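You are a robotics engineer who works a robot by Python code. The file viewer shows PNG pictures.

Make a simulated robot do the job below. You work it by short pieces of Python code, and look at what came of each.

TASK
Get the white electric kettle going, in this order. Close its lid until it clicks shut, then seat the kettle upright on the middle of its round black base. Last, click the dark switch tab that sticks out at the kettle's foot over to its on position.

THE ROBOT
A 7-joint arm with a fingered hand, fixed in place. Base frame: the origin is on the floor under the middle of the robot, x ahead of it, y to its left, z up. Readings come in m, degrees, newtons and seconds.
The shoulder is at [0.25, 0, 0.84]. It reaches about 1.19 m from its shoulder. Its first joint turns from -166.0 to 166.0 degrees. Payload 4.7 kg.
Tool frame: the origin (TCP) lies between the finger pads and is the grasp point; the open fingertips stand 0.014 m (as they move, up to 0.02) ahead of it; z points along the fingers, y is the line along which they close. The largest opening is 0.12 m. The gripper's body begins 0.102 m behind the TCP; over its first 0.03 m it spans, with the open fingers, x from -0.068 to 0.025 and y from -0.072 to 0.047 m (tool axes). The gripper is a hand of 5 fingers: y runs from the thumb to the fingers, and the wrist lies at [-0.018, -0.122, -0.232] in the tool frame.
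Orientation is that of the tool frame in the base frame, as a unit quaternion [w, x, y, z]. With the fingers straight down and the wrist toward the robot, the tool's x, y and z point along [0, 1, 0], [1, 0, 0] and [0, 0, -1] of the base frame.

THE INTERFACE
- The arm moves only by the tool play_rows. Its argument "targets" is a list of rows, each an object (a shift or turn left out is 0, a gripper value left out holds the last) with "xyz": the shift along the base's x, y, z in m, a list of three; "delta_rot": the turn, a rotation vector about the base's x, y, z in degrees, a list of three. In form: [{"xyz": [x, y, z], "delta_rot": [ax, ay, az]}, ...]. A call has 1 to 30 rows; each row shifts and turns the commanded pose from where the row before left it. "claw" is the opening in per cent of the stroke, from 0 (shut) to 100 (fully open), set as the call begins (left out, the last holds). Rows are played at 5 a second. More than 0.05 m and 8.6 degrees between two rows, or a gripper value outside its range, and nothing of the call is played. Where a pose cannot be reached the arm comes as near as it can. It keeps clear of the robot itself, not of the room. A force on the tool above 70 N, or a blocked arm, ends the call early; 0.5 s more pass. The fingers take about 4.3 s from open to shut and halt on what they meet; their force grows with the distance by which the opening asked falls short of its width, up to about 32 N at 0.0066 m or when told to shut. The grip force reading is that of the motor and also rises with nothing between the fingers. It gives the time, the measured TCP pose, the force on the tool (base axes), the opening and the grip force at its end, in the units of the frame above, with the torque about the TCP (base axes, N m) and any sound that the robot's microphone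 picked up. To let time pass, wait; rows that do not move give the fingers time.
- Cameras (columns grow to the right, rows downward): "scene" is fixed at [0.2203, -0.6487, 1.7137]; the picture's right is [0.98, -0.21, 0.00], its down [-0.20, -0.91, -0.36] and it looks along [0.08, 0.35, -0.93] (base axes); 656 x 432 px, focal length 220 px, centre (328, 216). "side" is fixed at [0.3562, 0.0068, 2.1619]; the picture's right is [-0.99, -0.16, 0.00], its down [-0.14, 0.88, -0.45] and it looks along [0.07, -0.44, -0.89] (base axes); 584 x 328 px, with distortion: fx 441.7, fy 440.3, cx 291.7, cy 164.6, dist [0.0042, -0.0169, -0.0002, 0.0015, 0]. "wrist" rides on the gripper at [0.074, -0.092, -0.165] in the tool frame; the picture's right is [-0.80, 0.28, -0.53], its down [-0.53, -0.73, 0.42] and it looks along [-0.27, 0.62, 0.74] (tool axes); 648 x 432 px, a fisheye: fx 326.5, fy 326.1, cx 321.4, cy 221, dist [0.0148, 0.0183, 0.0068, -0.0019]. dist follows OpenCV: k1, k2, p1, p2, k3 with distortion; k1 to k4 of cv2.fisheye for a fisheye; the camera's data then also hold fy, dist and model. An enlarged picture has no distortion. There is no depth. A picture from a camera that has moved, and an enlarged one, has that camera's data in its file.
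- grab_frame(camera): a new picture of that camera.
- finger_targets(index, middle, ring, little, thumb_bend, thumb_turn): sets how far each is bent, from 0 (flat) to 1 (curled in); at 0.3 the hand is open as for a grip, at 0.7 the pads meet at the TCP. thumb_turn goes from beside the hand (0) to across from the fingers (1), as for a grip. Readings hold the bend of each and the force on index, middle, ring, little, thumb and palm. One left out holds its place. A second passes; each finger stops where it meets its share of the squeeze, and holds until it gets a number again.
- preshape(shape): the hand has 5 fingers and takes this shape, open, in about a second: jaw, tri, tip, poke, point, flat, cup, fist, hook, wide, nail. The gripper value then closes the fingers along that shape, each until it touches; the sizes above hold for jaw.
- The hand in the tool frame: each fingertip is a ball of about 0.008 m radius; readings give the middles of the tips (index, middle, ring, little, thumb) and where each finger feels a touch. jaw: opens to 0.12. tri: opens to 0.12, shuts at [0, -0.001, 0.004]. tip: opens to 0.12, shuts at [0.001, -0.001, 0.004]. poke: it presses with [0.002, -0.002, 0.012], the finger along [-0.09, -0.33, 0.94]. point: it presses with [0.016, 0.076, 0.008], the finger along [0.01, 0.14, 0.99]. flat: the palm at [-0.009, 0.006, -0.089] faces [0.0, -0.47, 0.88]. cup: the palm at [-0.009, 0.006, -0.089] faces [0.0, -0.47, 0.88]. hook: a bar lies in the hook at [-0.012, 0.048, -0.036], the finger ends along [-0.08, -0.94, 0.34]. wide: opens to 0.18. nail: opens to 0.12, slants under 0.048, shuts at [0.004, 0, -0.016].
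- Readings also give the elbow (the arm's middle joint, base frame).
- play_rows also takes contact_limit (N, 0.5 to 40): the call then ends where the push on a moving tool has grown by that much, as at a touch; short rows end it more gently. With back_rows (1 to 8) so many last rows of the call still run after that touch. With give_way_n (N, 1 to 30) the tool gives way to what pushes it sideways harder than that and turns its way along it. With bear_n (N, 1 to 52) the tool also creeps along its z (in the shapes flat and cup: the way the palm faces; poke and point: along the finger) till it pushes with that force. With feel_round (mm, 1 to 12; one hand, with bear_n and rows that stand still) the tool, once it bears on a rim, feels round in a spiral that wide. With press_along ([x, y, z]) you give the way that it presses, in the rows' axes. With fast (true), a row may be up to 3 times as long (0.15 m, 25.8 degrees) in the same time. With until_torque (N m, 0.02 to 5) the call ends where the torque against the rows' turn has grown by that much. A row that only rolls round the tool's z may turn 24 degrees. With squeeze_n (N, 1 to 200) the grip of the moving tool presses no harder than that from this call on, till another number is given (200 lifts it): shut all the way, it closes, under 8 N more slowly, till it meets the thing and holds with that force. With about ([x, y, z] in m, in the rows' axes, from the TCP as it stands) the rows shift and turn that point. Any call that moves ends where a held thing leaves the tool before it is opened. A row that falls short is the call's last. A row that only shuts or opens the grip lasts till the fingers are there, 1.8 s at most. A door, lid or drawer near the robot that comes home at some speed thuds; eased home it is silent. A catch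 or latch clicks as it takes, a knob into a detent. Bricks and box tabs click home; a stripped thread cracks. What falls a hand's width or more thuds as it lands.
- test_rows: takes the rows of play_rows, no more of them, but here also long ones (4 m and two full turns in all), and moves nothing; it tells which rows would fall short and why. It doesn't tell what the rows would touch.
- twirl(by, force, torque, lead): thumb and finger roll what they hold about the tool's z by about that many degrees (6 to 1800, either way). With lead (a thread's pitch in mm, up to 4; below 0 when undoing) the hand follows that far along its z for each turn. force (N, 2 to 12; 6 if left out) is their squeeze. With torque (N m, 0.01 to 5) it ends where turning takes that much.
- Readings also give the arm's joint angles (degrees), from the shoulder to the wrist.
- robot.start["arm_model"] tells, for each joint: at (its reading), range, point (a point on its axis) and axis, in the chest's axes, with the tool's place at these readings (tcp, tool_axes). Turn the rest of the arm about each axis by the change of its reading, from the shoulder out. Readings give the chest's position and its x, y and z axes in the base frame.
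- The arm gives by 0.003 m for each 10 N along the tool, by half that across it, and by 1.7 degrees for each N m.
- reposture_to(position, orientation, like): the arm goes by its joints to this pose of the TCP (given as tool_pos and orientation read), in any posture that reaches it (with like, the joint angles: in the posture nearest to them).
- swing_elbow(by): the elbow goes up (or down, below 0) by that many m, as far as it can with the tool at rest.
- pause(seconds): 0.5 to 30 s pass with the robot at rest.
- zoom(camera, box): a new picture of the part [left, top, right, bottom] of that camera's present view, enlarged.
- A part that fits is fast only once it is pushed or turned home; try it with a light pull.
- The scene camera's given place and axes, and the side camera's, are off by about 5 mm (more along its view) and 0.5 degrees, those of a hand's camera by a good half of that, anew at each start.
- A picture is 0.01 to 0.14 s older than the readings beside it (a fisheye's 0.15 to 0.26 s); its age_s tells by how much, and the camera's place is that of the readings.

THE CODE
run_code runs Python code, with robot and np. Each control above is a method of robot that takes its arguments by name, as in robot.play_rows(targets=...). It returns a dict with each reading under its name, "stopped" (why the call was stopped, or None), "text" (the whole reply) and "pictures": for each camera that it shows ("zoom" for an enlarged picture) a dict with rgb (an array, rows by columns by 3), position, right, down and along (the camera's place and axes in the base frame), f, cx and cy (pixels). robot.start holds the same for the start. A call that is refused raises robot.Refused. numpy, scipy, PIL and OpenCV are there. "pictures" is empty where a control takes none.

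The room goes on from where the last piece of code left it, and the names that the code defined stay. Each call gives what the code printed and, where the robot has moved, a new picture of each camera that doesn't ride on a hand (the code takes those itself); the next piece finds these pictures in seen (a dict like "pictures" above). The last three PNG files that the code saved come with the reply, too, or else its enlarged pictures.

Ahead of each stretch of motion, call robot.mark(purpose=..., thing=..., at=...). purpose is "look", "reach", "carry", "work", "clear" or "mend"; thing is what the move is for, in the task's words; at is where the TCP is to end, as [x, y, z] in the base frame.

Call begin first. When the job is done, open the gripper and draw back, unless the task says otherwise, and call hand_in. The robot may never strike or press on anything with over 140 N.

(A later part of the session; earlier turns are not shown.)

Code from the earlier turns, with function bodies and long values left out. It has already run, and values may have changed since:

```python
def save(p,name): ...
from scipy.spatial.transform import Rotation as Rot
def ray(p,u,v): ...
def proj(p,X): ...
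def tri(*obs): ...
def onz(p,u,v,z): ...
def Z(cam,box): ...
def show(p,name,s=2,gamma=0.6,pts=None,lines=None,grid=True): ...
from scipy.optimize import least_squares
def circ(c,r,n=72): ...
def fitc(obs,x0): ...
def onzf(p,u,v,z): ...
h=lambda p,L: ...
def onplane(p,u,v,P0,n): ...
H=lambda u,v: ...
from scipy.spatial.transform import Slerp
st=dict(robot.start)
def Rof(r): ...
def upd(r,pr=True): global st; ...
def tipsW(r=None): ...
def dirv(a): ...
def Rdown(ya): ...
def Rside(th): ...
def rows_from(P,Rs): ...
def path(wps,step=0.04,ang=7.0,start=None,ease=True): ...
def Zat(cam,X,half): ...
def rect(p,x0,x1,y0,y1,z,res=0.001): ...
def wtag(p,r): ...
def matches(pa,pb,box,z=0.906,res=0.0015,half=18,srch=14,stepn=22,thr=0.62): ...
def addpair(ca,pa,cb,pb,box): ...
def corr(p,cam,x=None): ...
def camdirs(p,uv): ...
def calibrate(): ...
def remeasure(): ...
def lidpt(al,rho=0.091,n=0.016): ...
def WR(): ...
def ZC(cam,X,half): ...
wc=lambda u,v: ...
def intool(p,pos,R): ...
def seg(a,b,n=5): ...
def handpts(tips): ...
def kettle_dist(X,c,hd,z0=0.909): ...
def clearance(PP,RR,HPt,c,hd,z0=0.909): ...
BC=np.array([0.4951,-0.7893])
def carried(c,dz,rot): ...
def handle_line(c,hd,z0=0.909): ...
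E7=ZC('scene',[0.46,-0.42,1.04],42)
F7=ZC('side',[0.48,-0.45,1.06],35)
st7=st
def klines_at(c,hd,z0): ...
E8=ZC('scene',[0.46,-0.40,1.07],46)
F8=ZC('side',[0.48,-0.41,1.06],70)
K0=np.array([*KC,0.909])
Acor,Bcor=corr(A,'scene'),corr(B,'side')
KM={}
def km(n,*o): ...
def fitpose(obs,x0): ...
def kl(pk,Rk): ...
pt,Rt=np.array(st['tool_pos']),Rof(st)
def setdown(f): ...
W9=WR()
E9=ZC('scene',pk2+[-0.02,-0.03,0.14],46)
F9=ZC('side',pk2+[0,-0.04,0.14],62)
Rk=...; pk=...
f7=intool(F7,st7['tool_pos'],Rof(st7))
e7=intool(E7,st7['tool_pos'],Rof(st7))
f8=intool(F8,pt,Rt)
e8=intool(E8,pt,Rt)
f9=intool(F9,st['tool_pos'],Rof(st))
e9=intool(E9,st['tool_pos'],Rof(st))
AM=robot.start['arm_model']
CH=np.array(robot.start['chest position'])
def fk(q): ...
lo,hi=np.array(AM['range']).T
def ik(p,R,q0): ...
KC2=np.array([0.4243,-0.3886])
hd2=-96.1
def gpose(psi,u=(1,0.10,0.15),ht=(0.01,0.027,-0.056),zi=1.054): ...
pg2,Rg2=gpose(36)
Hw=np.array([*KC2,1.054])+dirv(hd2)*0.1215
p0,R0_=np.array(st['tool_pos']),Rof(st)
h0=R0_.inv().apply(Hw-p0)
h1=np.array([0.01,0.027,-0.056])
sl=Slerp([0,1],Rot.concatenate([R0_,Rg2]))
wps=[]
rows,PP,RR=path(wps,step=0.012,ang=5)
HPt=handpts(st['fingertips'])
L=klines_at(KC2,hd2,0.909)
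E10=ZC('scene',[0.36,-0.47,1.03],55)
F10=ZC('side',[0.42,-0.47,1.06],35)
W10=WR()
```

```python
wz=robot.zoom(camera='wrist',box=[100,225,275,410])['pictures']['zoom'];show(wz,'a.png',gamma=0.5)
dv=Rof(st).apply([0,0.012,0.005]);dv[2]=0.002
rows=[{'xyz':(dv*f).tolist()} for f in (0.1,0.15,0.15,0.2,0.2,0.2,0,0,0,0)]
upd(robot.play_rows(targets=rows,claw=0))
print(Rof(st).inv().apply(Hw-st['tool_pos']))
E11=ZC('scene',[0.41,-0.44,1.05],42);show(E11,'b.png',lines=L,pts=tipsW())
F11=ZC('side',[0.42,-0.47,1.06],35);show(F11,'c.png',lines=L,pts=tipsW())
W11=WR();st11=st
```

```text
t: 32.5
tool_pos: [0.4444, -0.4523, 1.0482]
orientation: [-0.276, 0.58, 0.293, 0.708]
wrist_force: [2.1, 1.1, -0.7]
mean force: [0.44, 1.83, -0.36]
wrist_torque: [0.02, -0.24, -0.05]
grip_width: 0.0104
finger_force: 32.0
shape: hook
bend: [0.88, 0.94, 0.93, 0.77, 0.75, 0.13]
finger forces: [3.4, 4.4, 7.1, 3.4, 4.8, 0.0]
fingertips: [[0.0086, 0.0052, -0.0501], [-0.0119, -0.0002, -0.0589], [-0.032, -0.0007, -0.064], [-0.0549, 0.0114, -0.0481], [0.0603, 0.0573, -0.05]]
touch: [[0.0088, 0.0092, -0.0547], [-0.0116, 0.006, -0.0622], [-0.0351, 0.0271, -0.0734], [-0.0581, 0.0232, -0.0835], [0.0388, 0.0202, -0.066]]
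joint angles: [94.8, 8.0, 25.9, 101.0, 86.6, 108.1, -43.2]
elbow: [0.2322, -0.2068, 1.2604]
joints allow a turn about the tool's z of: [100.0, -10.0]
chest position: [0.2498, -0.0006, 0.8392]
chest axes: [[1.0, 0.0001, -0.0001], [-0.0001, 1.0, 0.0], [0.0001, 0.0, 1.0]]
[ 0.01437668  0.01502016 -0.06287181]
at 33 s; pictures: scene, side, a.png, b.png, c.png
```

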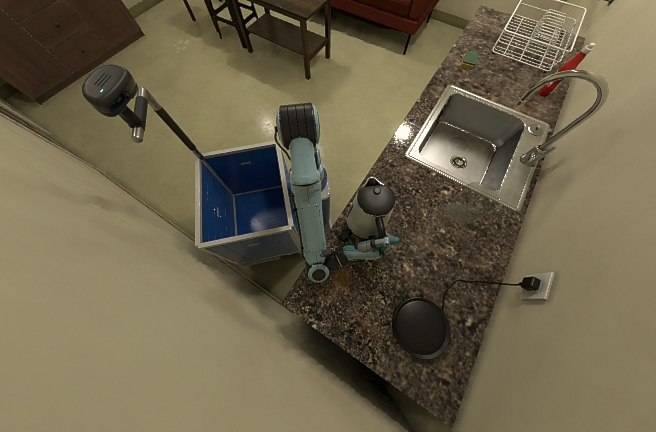

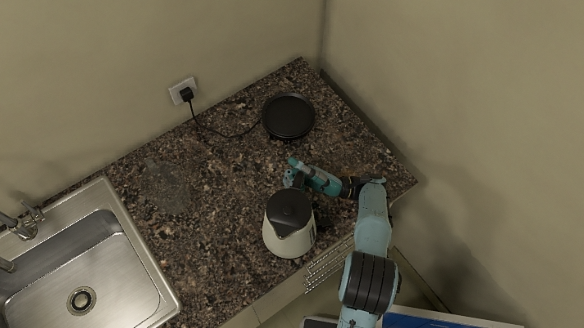

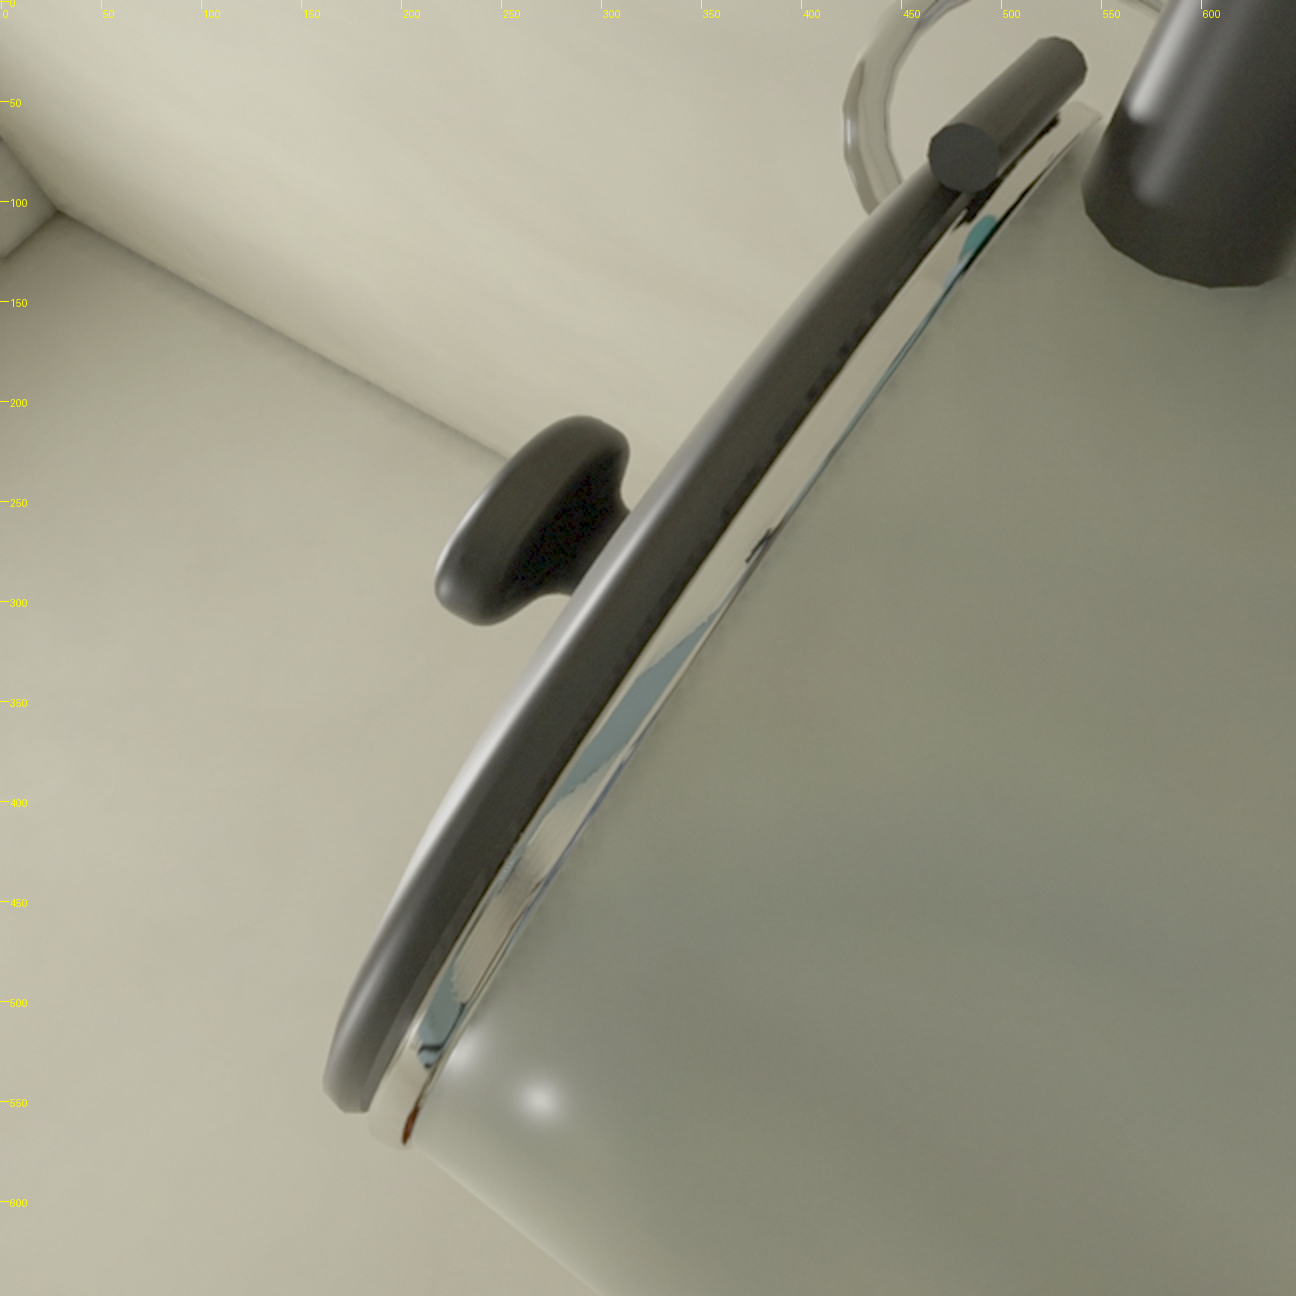

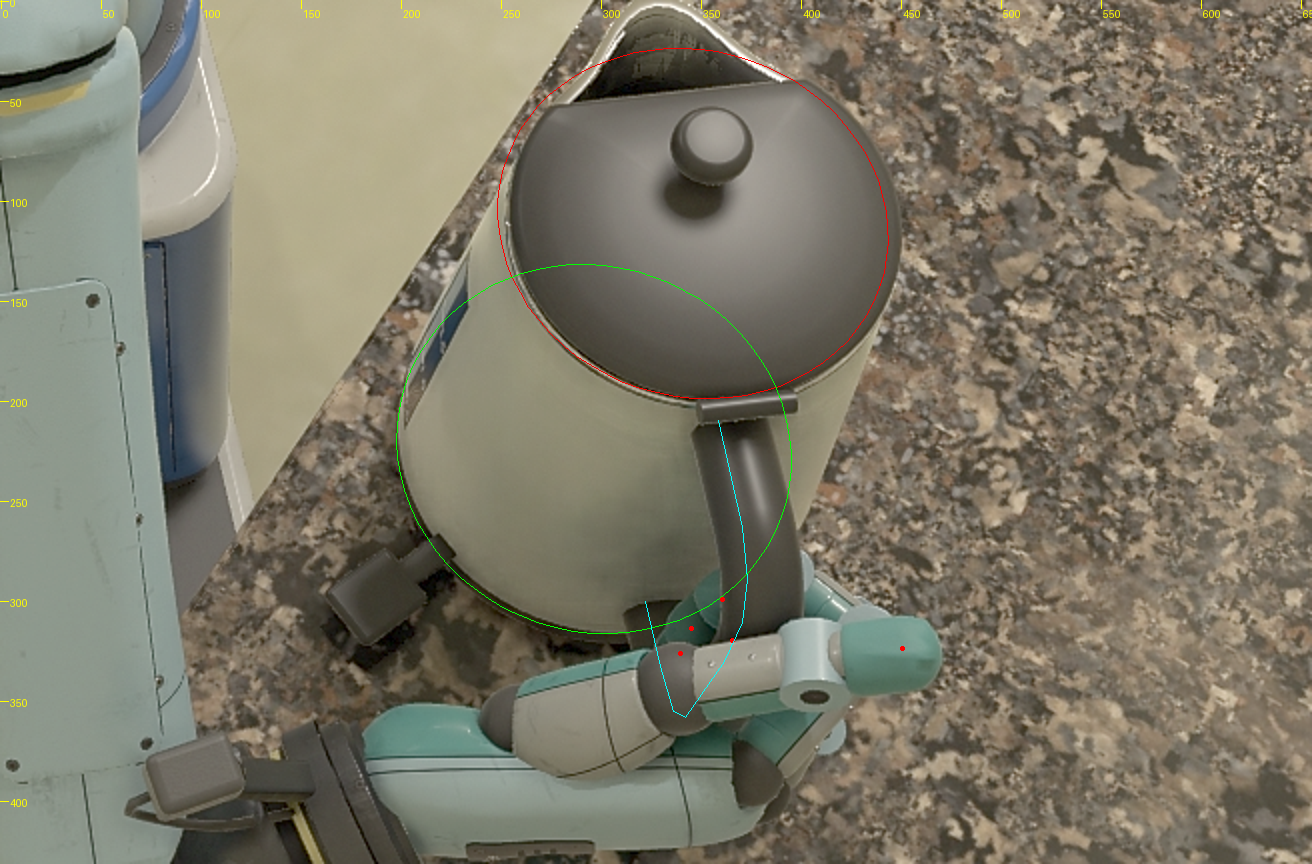

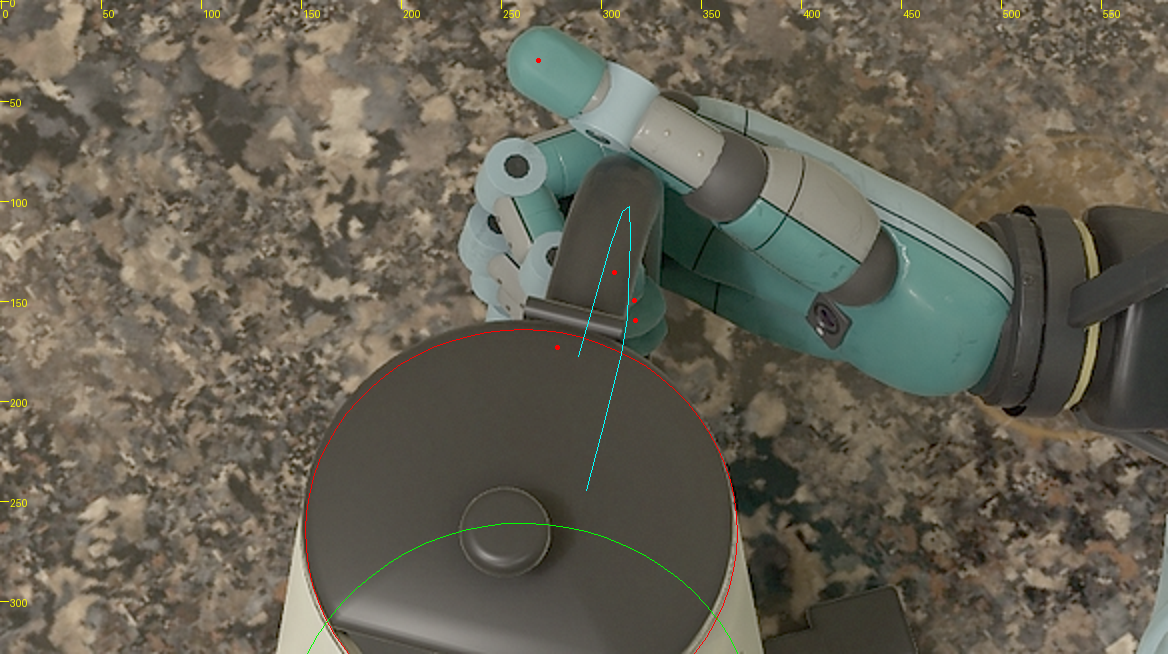

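```python
robot.mark(purpose='carry',thing='kettle',at=[0.44,-0.83,1.065])
p0,R0_=np.array(st['tool_pos']),Rof(st)
Hw=p0+R0_.apply([-0.01,0.016,-0.066]);kd=dirv(hd2+180);axb=np.cross(kd,[0,0,1])
wps=[]
for f in (0.3,0.6,1):
    Q=Rot.from_rotvec(axb*np.radians(4*f));wps.append((Hw+Q.apply(p0-Hw)+np.array([0,-0.004,0.042])*f,Q*R0_))
rows,PP,RR=path(wps,step=0.007)
print([ik(PP[i],RR[i],st['joint angles']) for i in (-1,)])
upd(robot.play_rows(targets=rows))
def predict(st_ref,pk_ref,Rk_ref):
    Q=Rof(st)*Rof(st_ref).inv();return np.array(st['tool_pos'])+Q.apply(pk_ref-np.array(st_ref['tool_pos'])),Q*Rk_ref
pk2,Rk2=predict(st11,np.array([0.426,-0.391,0.909]),Rot.from_euler('z',-5,degrees=True))
W12=WR();show(W12,'a.png',pts=tipsW())
E12=ZC('scene',pk2+[-0.02,-0.03,0.14],48);show(E12,'b.png',pts=[pk2+Rk2.apply(v) for v in KM.values()])
F12=ZC('side',pk2+[0,-0.04,0.14],62);show(F12,'c.png',pts=[pk2+Rk2.apply(v) for v in KM.values()])
```

```text
[(array([ 94.7,   6.5,  23.4, 100.9,  89.4, 108.5, -34.4]), np.float64(0.0))]
t: 35.2
tool_pos: [0.4439, -0.4604, 1.0939]
orientation: [-0.295, 0.569, 0.271, 0.718]
wrist_force: [-1.0, 1.1, -14.6]
wrist_torque: [-0.58, -1.01, 0.0]
grip_width: 0.0055
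finger_force: 32.4
shape: hook
bend: [0.98, 1.0, 1.0, 0.81, 0.78, 0.13]
finger forces: [15.1, 8.9, 14.9, 7.9, 3.6, 18.3]
fingertips: [[0.0085, -0.0101, -0.0654], [-0.0114, -0.0088, -0.0761], [-0.0319, -0.0087, -0.0757], [-0.0542, 0.0077, -0.0543], [0.0584, 0.0579, -0.0499]]
touch: [[0.0092, -0.0042, -0.0625], [-0.0115, -0.0041, -0.073], [-0.0318, -0.0035, -0.0765], [-0.0597, 0.0205, -0.0867], [0.0317, 0.0048, -0.0744]]
joint angles: [94.8, 6.7, 23.4, 100.5, 89.3, 108.6, -34.5]
elbow: [0.2353, -0.1852, 1.2723]
joints allow a turn about the tool's z of: [80.0, -20.0]
chest position: [0.2499, -0.0009, 0.8392]
chest axes: [[1.0, 0.0, -0.0003], [0.0, 1.0, 0.0004], [0.0003, -0.0004, 1.0]]
at 35 s; pictures: scene, side, a.png, b.png, c.png
```

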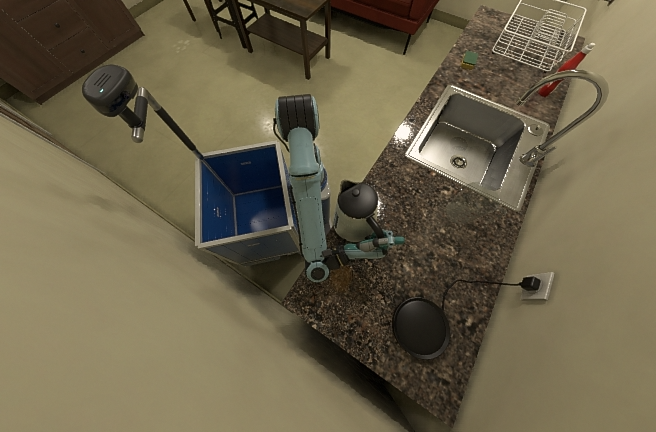

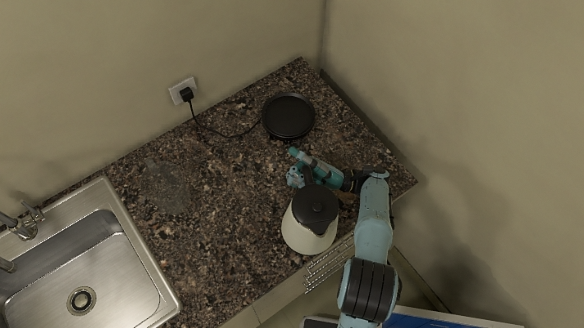

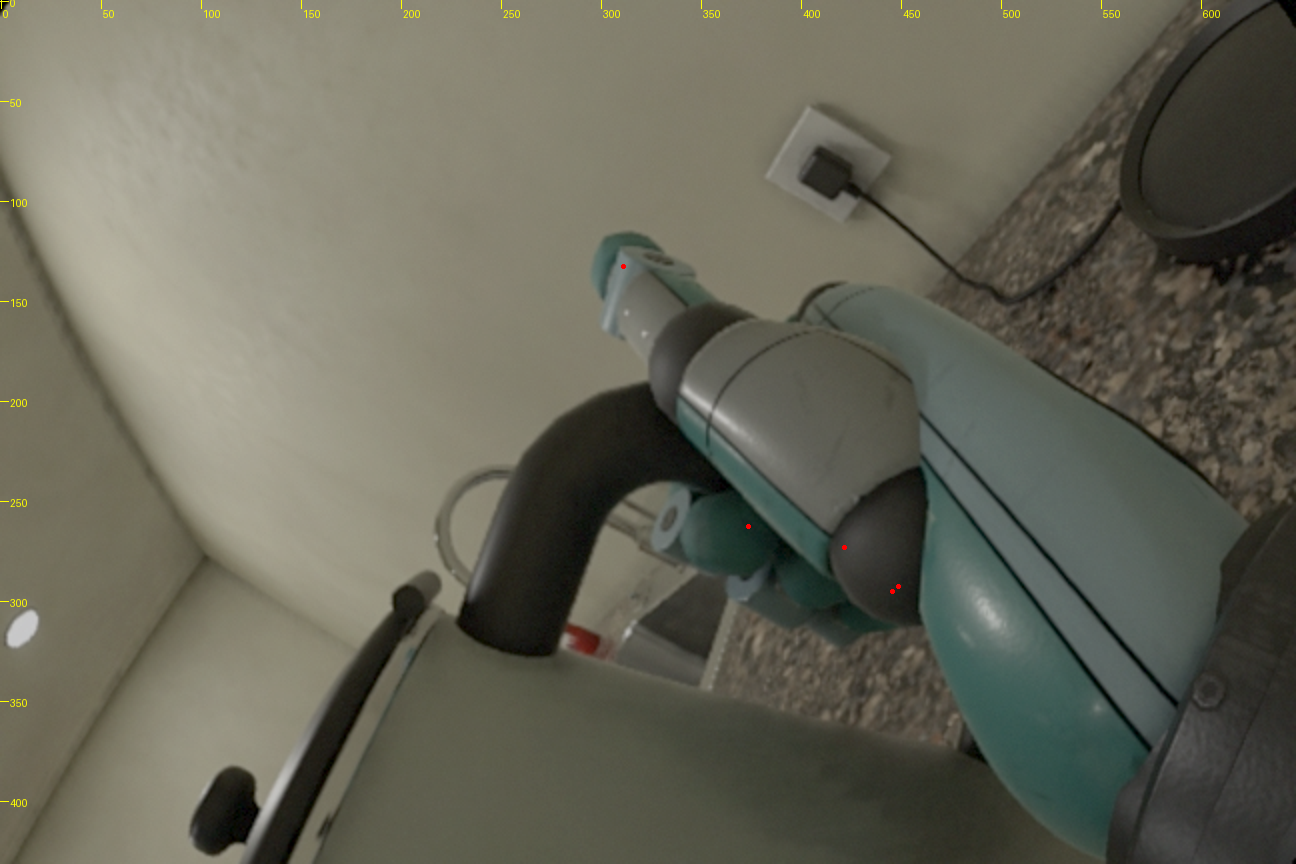

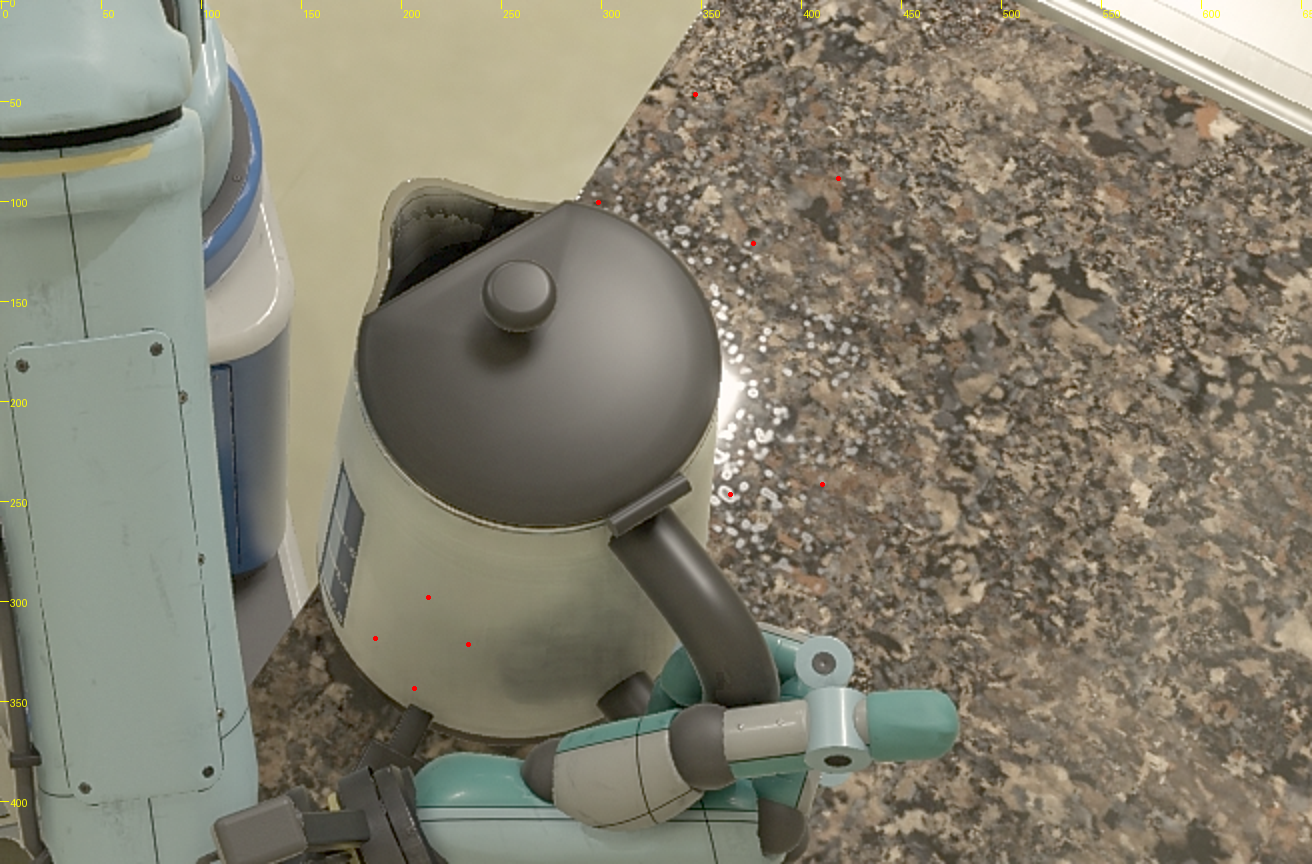

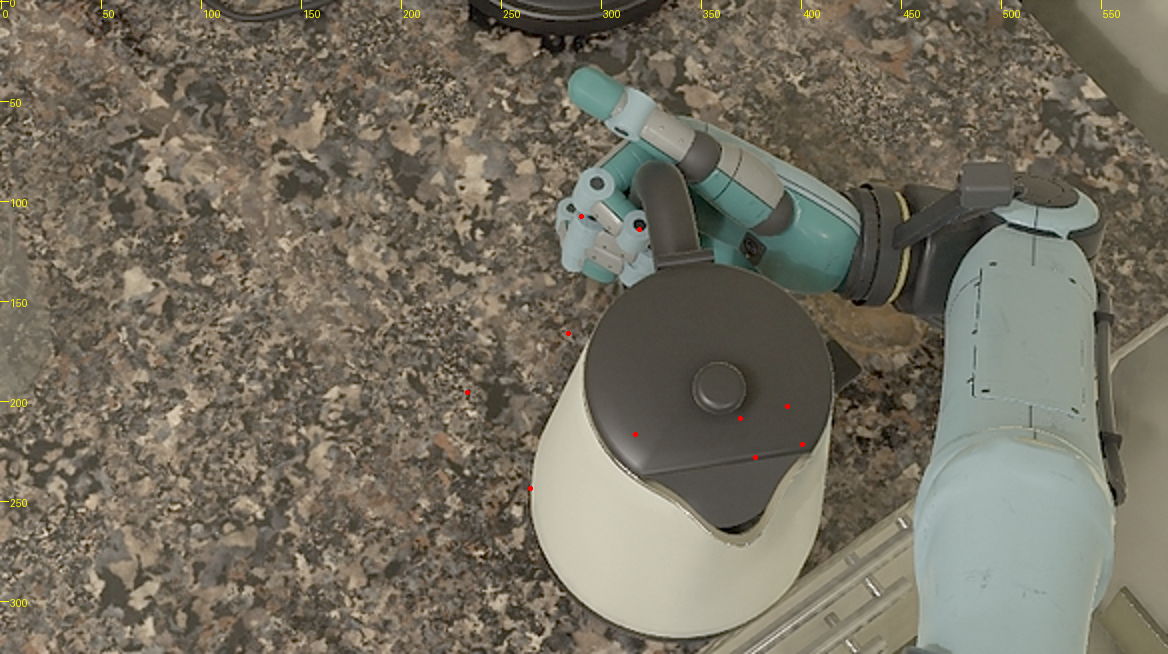

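```python
pk,Rk=fitpose([(E12,'knob',519,295),(E12,'cL',365,319),(E12,'cR',569,202),(E12,'hL',612,526),(E12,'hR',686,484),(E12,'spout',410,182),
 (F12,'knob',719,387),(F12,'cL',805,451),(F12,'cR',638,476),(F12,'hL',714,256),(F12,'hR',655,262),(F12,'spout',740,545),(F12,'t1',861,370),(F12,'t2',835,338),(W12,'hL',407,599),(W12,'hR',428,583)],np.r_[K0,0,0,0])
st12=st;pt,Rt=np.array(st['tool_pos']),Rof(st)
print('handle in tool',Rt.inv().apply(kl(pk,Rk)[2]-pt).round(4))
print('load line',pt[:2]+np.array([-1.01/14.6,0.58/14.6]),'cog',pk+Rk.apply([0,-0.008,0.07]))
print('tab',[(pk+Rk.apply(KM[n])).round(3) for n in('t1','t2')],[Rt.inv().apply(pk+Rk.apply(KM[n])-pt).round(3) for n in('t1','t2')])
show(E12,'b.png',lines=kl(pk,Rk),pts=[pk+Rk.apply(v) for v in KM.values()]);show(F12,'c.png',lines=kl(pk,Rk))
```

```text
foot [ 0.3719 -0.4024  0.9428] up [-0.053  0.023  0.998] tilt 3.3 handle dir -70.7 lowest 0.9384 res 0.0021
handle in tool [[ 0.0397 -0.0475 -0.0309]
 [ 0.0447 -0.0167 -0.0468]
 [ 0.0401 -0.0044 -0.0545]
 [ 0.0262  0.0035 -0.0615]
 [-0.0029  0.0071 -0.069 ]
 [-0.0666  0.0089 -0.0821]
 [-0.0819  0.0036 -0.0821]
 [-0.0914 -0.0122 -0.0751]
 [-0.0975 -0.0342 -0.0642]]
load line [ 0.37472192 -0.42067397] cog [ 0.37082565 -0.40835474  1.0129464 ]
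tab [array([ 0.279, -0.488,  0.964]), array([ 0.297, -0.504,  0.962])] [array([-0.095, -0.109, -0.155]), array([-0.097, -0.085, -0.155])]
at 35 s; pictures: b.png, c.png
```

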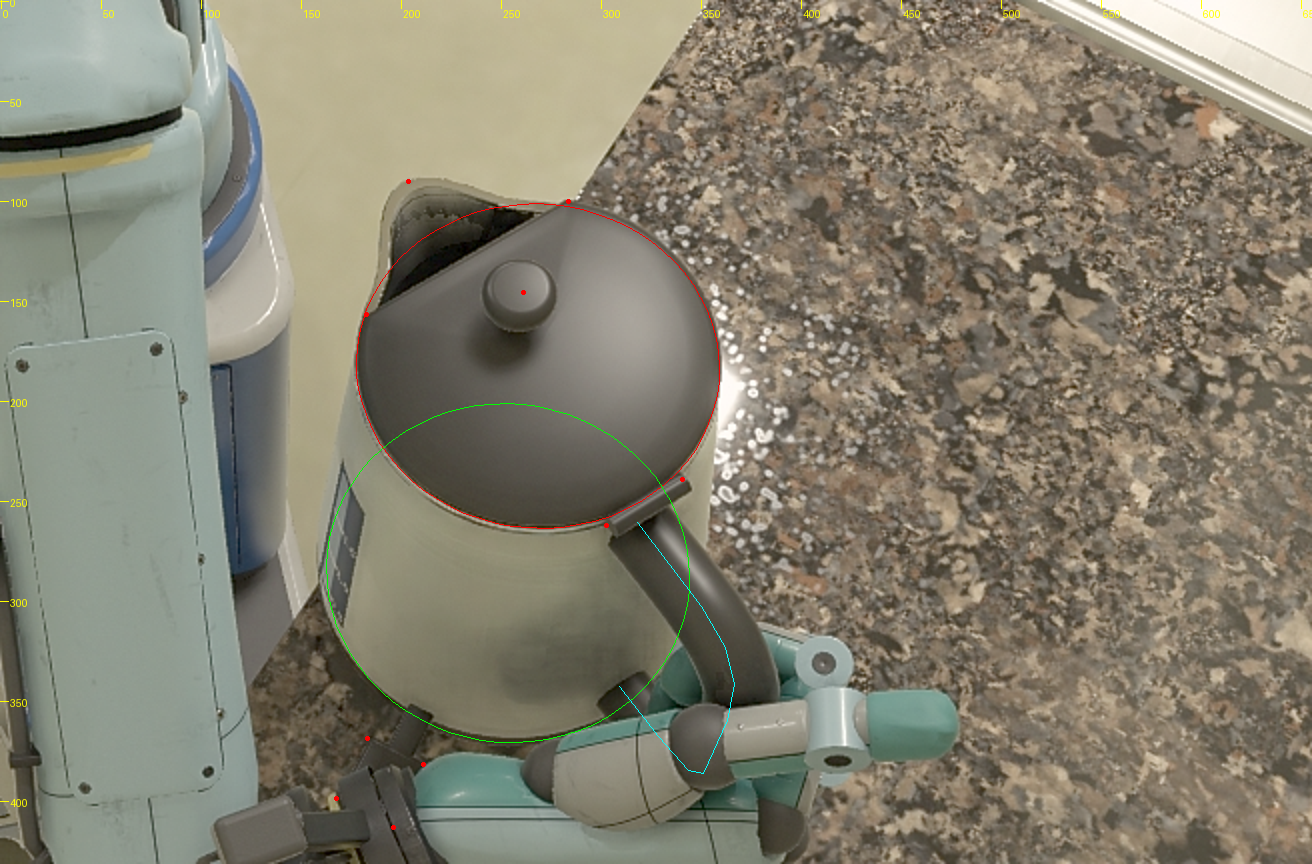

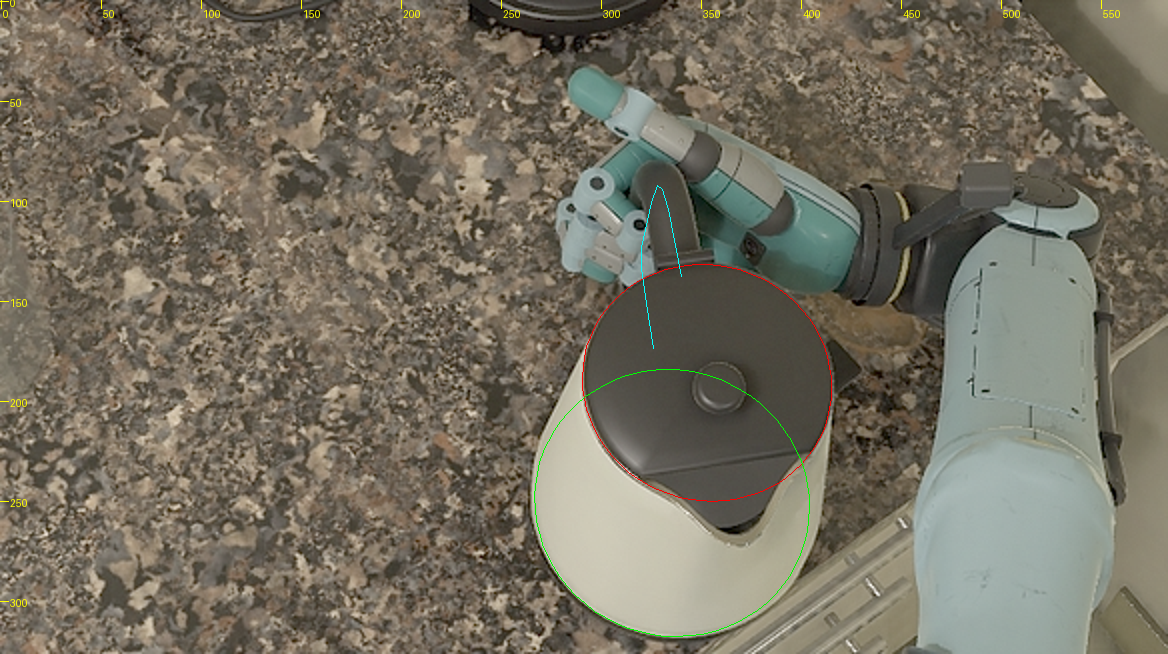

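```python
def level_rot(Rk):
    up=Rk.apply([0,0,1]);ax=np.cross(up,[0,0,1]);s=np.linalg.norm(ax);return ax/s*np.arcsin(s)
def tool_for(pfoot,Q): return np.array(pfoot)+Q.apply(pt-pk),Q*Rt
lv=level_rot(Rk)
def Qf(yaw,f): return Rot.from_euler('z',yaw,degrees=True)*Rot.from_rotvec(lv*f)
for yaw in (-60,-66,-72,-78):
    q=st['joint angles']
    for f in np.linspace(0.2,1,5): q,e=ik(*tool_for(pk+(np.array([*BC,0.924])-pk)*f,Qf(yaw*f,1)),q)
    print(yaw,q,e,fk(q)[2][5].round(3))
YAW=-68
wps=[tool_for([0.415,-0.47,0.962],Qf(YAW*0.2,0.8)),tool_for([0.475,-0.63,0.968],Qf(YAW*0.62,1)),tool_for([0.493,-0.75,0.964],Qf(YAW*0.92,1)),tool_for([*BC,0.954],Qf(YAW,1))]
rows,PP,RR=path(wps,step=0.024,ang=4)
t=robot.test_rows(targets=rows);print(len(rows),t['text'])
if 'every row' in t['text']:
    robot.mark(purpose='carry',thing='kettle',at=tool_for([*BC,0.924],Qf(YAW,1))[0].tolist())
    upd(robot.play_rows(targets=rows))
pk2,Rk2=predict(st12,pk,Rk)
bl=[circ([*BC,0.9305],0.0903),circ([*BC,0.924],0.079)]
W13=WR();show(W13,'a.png',pts=[pk2+Rk2.apply(v) for v in KM.values()],lines=bl)
E13=ZC('scene',pk2+[-0.02,0,0.09],52);show(E13,'b.png',pts=[pk2+Rk2.apply(v) for v in KM.values()],lines=bl)
F13=ZC('side',pk2+[0,0,0.09],52);show(F13,'c.png',pts=[pk2+Rk2.apply(v) for v in KM.values()],lines=bl)
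```

```text
-60 [ 86.8  29.4  16.9  73.9 131.9  52.3 -42.9] 0.0 [ 0.29  -0.72   1.009]
-66 [ 86.   26.3  18.5  77.1 139.8  49.4 -49.8] 0.0 [ 0.299 -0.698  1.009]
-72 [ 85.   23.6  19.7  80.  148.6  47.1 -57.3] 0.0 [ 0.309 -0.679  1.009]
-78 [ 83.8  21.2  20.7  82.6 158.3  45.6 -65.5] 0.0 [ 0.321 -0.66   1.01 ]
21 every row is in reach
fingertips at the last pose, as now bent (base frame): [[0.411, -0.852, 1.096], [0.404, -0.85, 1.074], [0.407, -0.852, 1.055], [0.425, -0.876, 1.037], [0.392, -0.918, 1.148]]
t: 40.5
tool_pos: [0.47, -0.8861, 1.1003]
orientation: [0.14, 0.632, -0.115, 0.754]
wrist_force: [0.1, 0.7, -14.3]
wrist_torque: [-1.42, 0.0, -0.01]
grip_width: 0.0022
finger_force: 32.1
shape: hook
bend: [1.0, 1.0, 1.0, 0.89, 0.78, 0.13]
finger forces: [16.5, 11.4, 19.2, 17.2, 6.3, 17.9]
fingertips: [[0.0078, -0.0141, -0.0712], [-0.0118, -0.011, -0.0798], [-0.0322, -0.0098, -0.0798], [-0.0531, 0.0011, -0.0654], [0.06, 0.0577, -0.0507]]
touch: [[0.0091, -0.0076, -0.066], [-0.0129, -0.0064, -0.0741], [-0.0345, 0.0178, -0.0738], [-0.0566, 0.0198, -0.0854], [0.0333, 0.0034, -0.0747]]
joint angles: [85.7, 23.0, 20.2, 75.7, 140.5, 45.6, -49.7]
elbow: [0.2722, -0.294, 1.2127]
joints allow a turn about the tool's z of: [130.0, -140.0]
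chest position: [0.2499, -0.0011, 0.8391]
chest axes: [[1.0, 0.0, -0.0003], [0.0, 1.0, 0.0006], [0.0003, -0.0006, 1.0]]
at 41 s; pictures: scene, side, a.png, b.png, c.png
```

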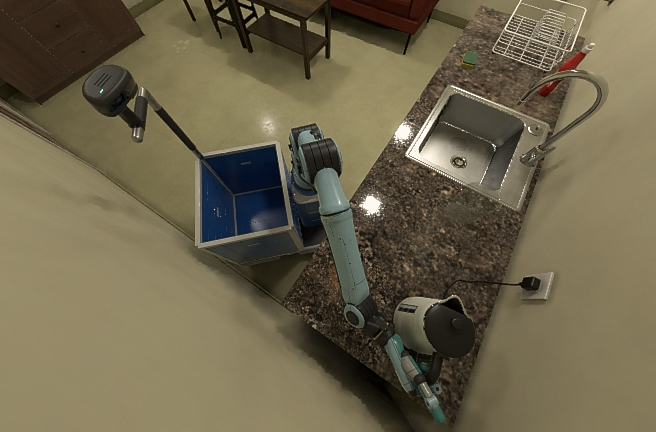

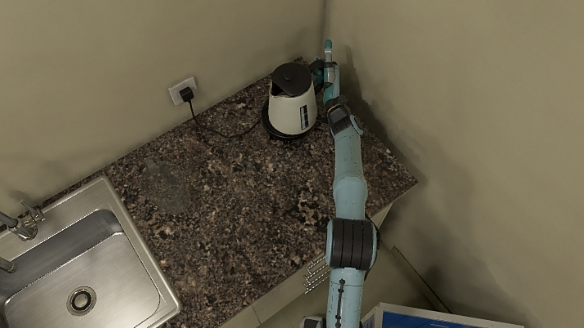

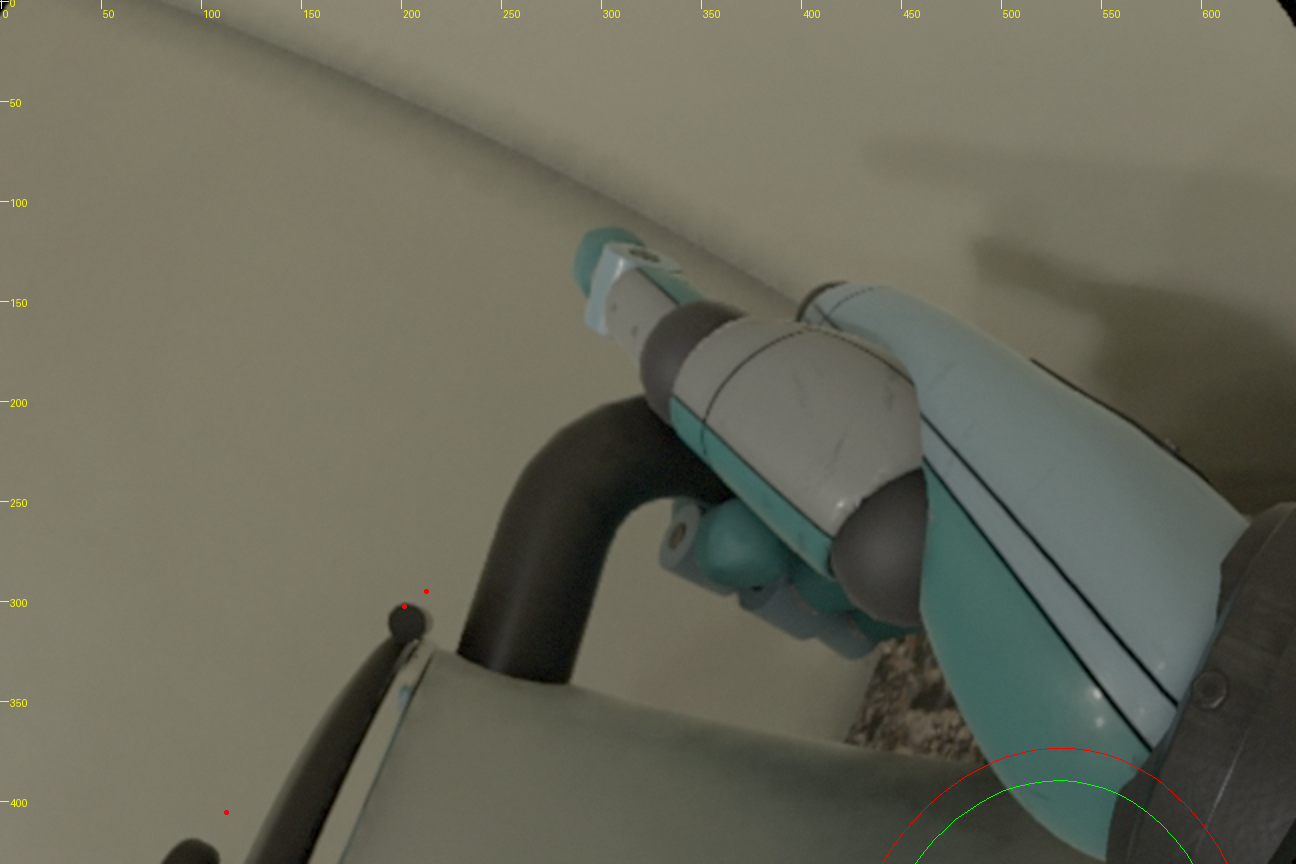

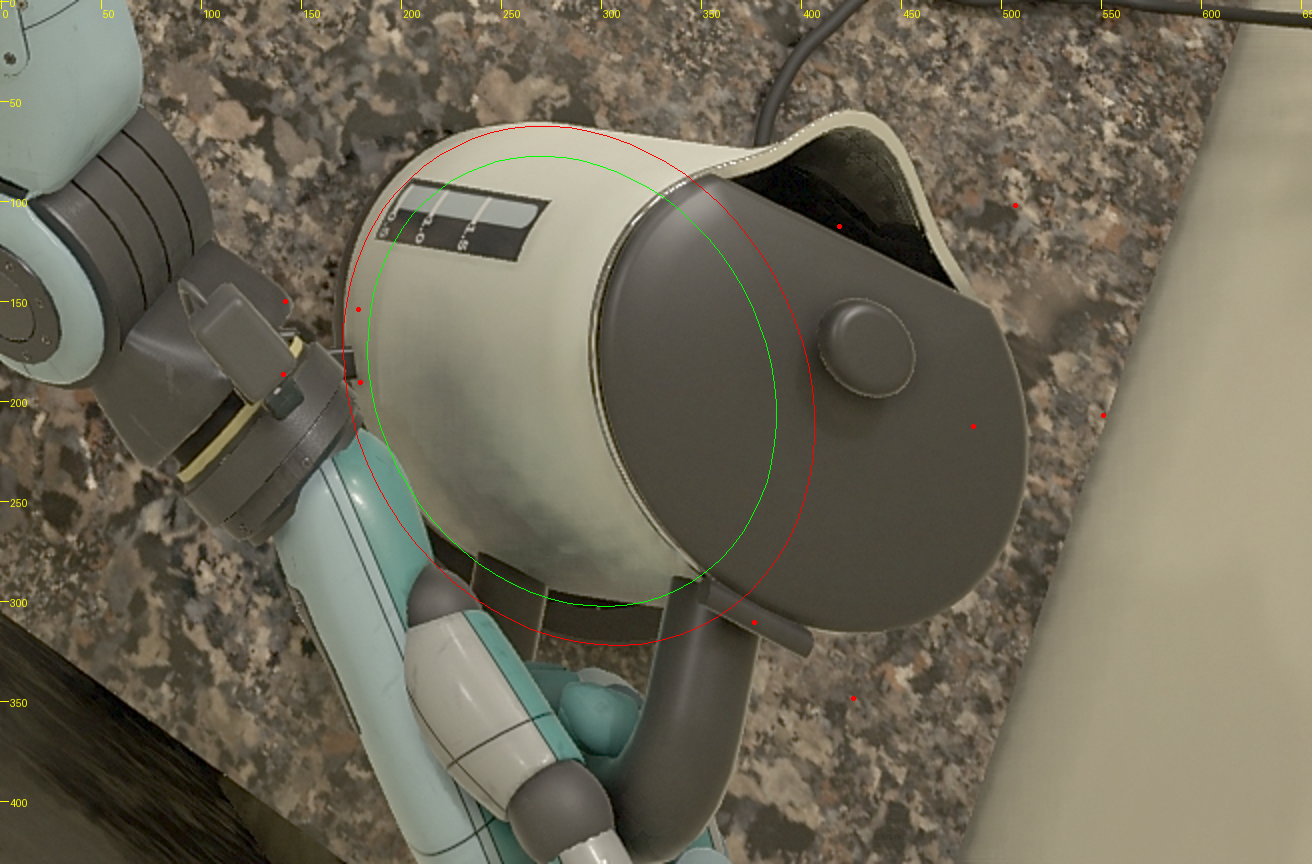

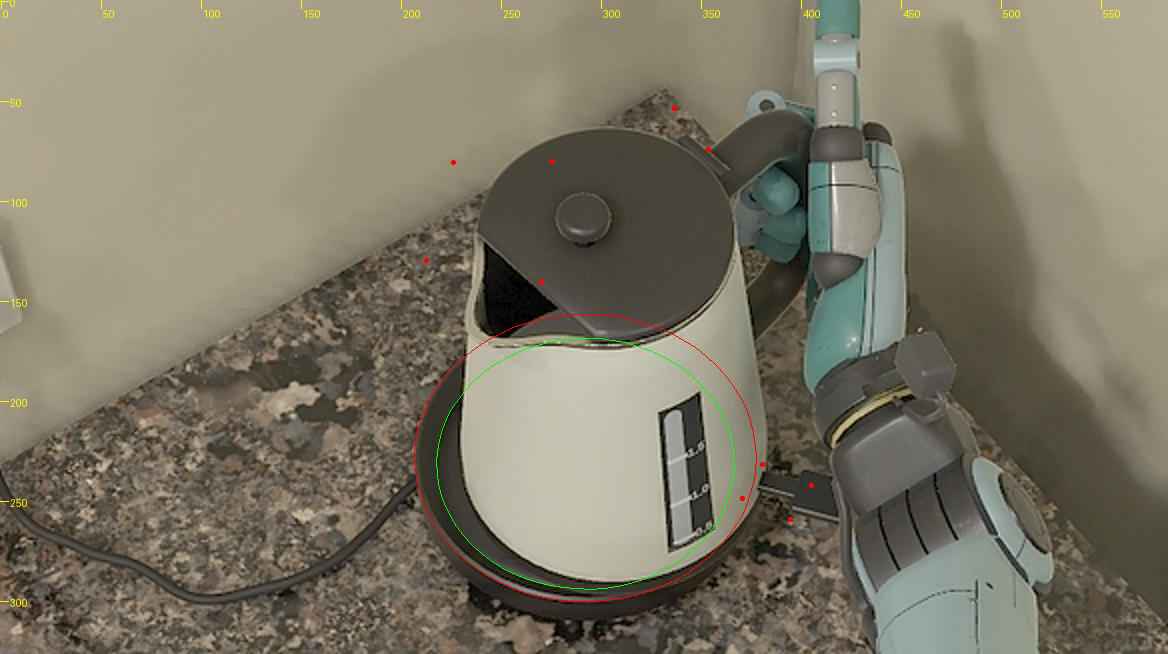

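```python
for n,u,v in [('g1',(422,356),(680,428)),('g2',(426,407),(702,381)),('g3',(350,472),(705,521)),('g4',(355,532),(724,475))]:
    km(n,(Acor,*H(*u)),(Bcor,*H(*v)))
obs=[(E13,'knob',867,348),(E13,'cL',709,174),(E13,'cR',989,306),(E13,'hL',705,592),(E13,'hR',808,643),(E13,'spout',880,116),
 (F13,'knob',583,217),(F13,'cL',596,337),(F13,'cR',478,233),(F13,'hL',726,173),(F13,'hR',685,139),(F13,'spout',472,340),(W13,'hL',406,621),
 (E13,'g1',551,200),(E13,'g2',517,262),(E13,'g3',413,179),(E13,'g4',376,238),(F13,'g1',659,411),(F13,'g2',701,391),(F13,'g3',669,552),(F13,'g4',713,532)]
pk,Rk=fitpose(obs,np.r_[pk2,Rk2.as_rotvec()])
st13=st;pt,Rt=np.array(st['tool_pos']),Rof(st)
print('handle in tool',Rt.inv().apply(kl(pk,Rk)[2]-pt).round(4))
print('tab',[(pk+Rk.apply(KM[n])).round(3) for n in('t1','t2')],[Rt.inv().apply(pk+Rk.apply(KM[n])-pt).round(3) for n in('t1','t2')])
show(E13,'b.png',lines=kl(pk,Rk),pts=[pk+Rk.apply(v) for v in KM.values()]);show(F13,'c.png',lines=kl(pk,Rk),pts=[pk+Rk.apply(v) for v in KM.values()])
```

```text
g1 [-0.0614  0.0243  0.144 ] [0.0003, 0.0003]
g2 [-0.0664  0.0042  0.1451] [0.0009, 0.0009]
g3 [-0.0729  0.03    0.0385] [0.0002, 0.0002]
g4 [-0.0769  0.0068  0.0319] [0.0009, 0.0009]
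foot [ 0.4765 -0.7744  0.9492] up [0.027 0.029 0.999] tilt 2.3 handle dir -127.6 lowest 0.9462 res 0.0023
handle in tool [[ 0.0384 -0.0558 -0.0427]
 [ 0.0434 -0.0224 -0.0523]
 [ 0.0387 -0.0089 -0.0575]
 [ 0.0248  0.0002 -0.0629]
 [-0.0043  0.005  -0.0698]
 [-0.0679  0.009  -0.0827]
 [-0.0831  0.0038 -0.0838]
 [-0.0926 -0.0131 -0.0802]
 [-0.0987 -0.0368 -0.0738]]
tab [array([ 0.355, -0.743,  0.975]), array([ 0.352, -0.768,  0.974])] [array([-0.095, -0.093, -0.178]), array([-0.098, -0.069, -0.172])]
at 41 s; pictures: b.png, c.png
```

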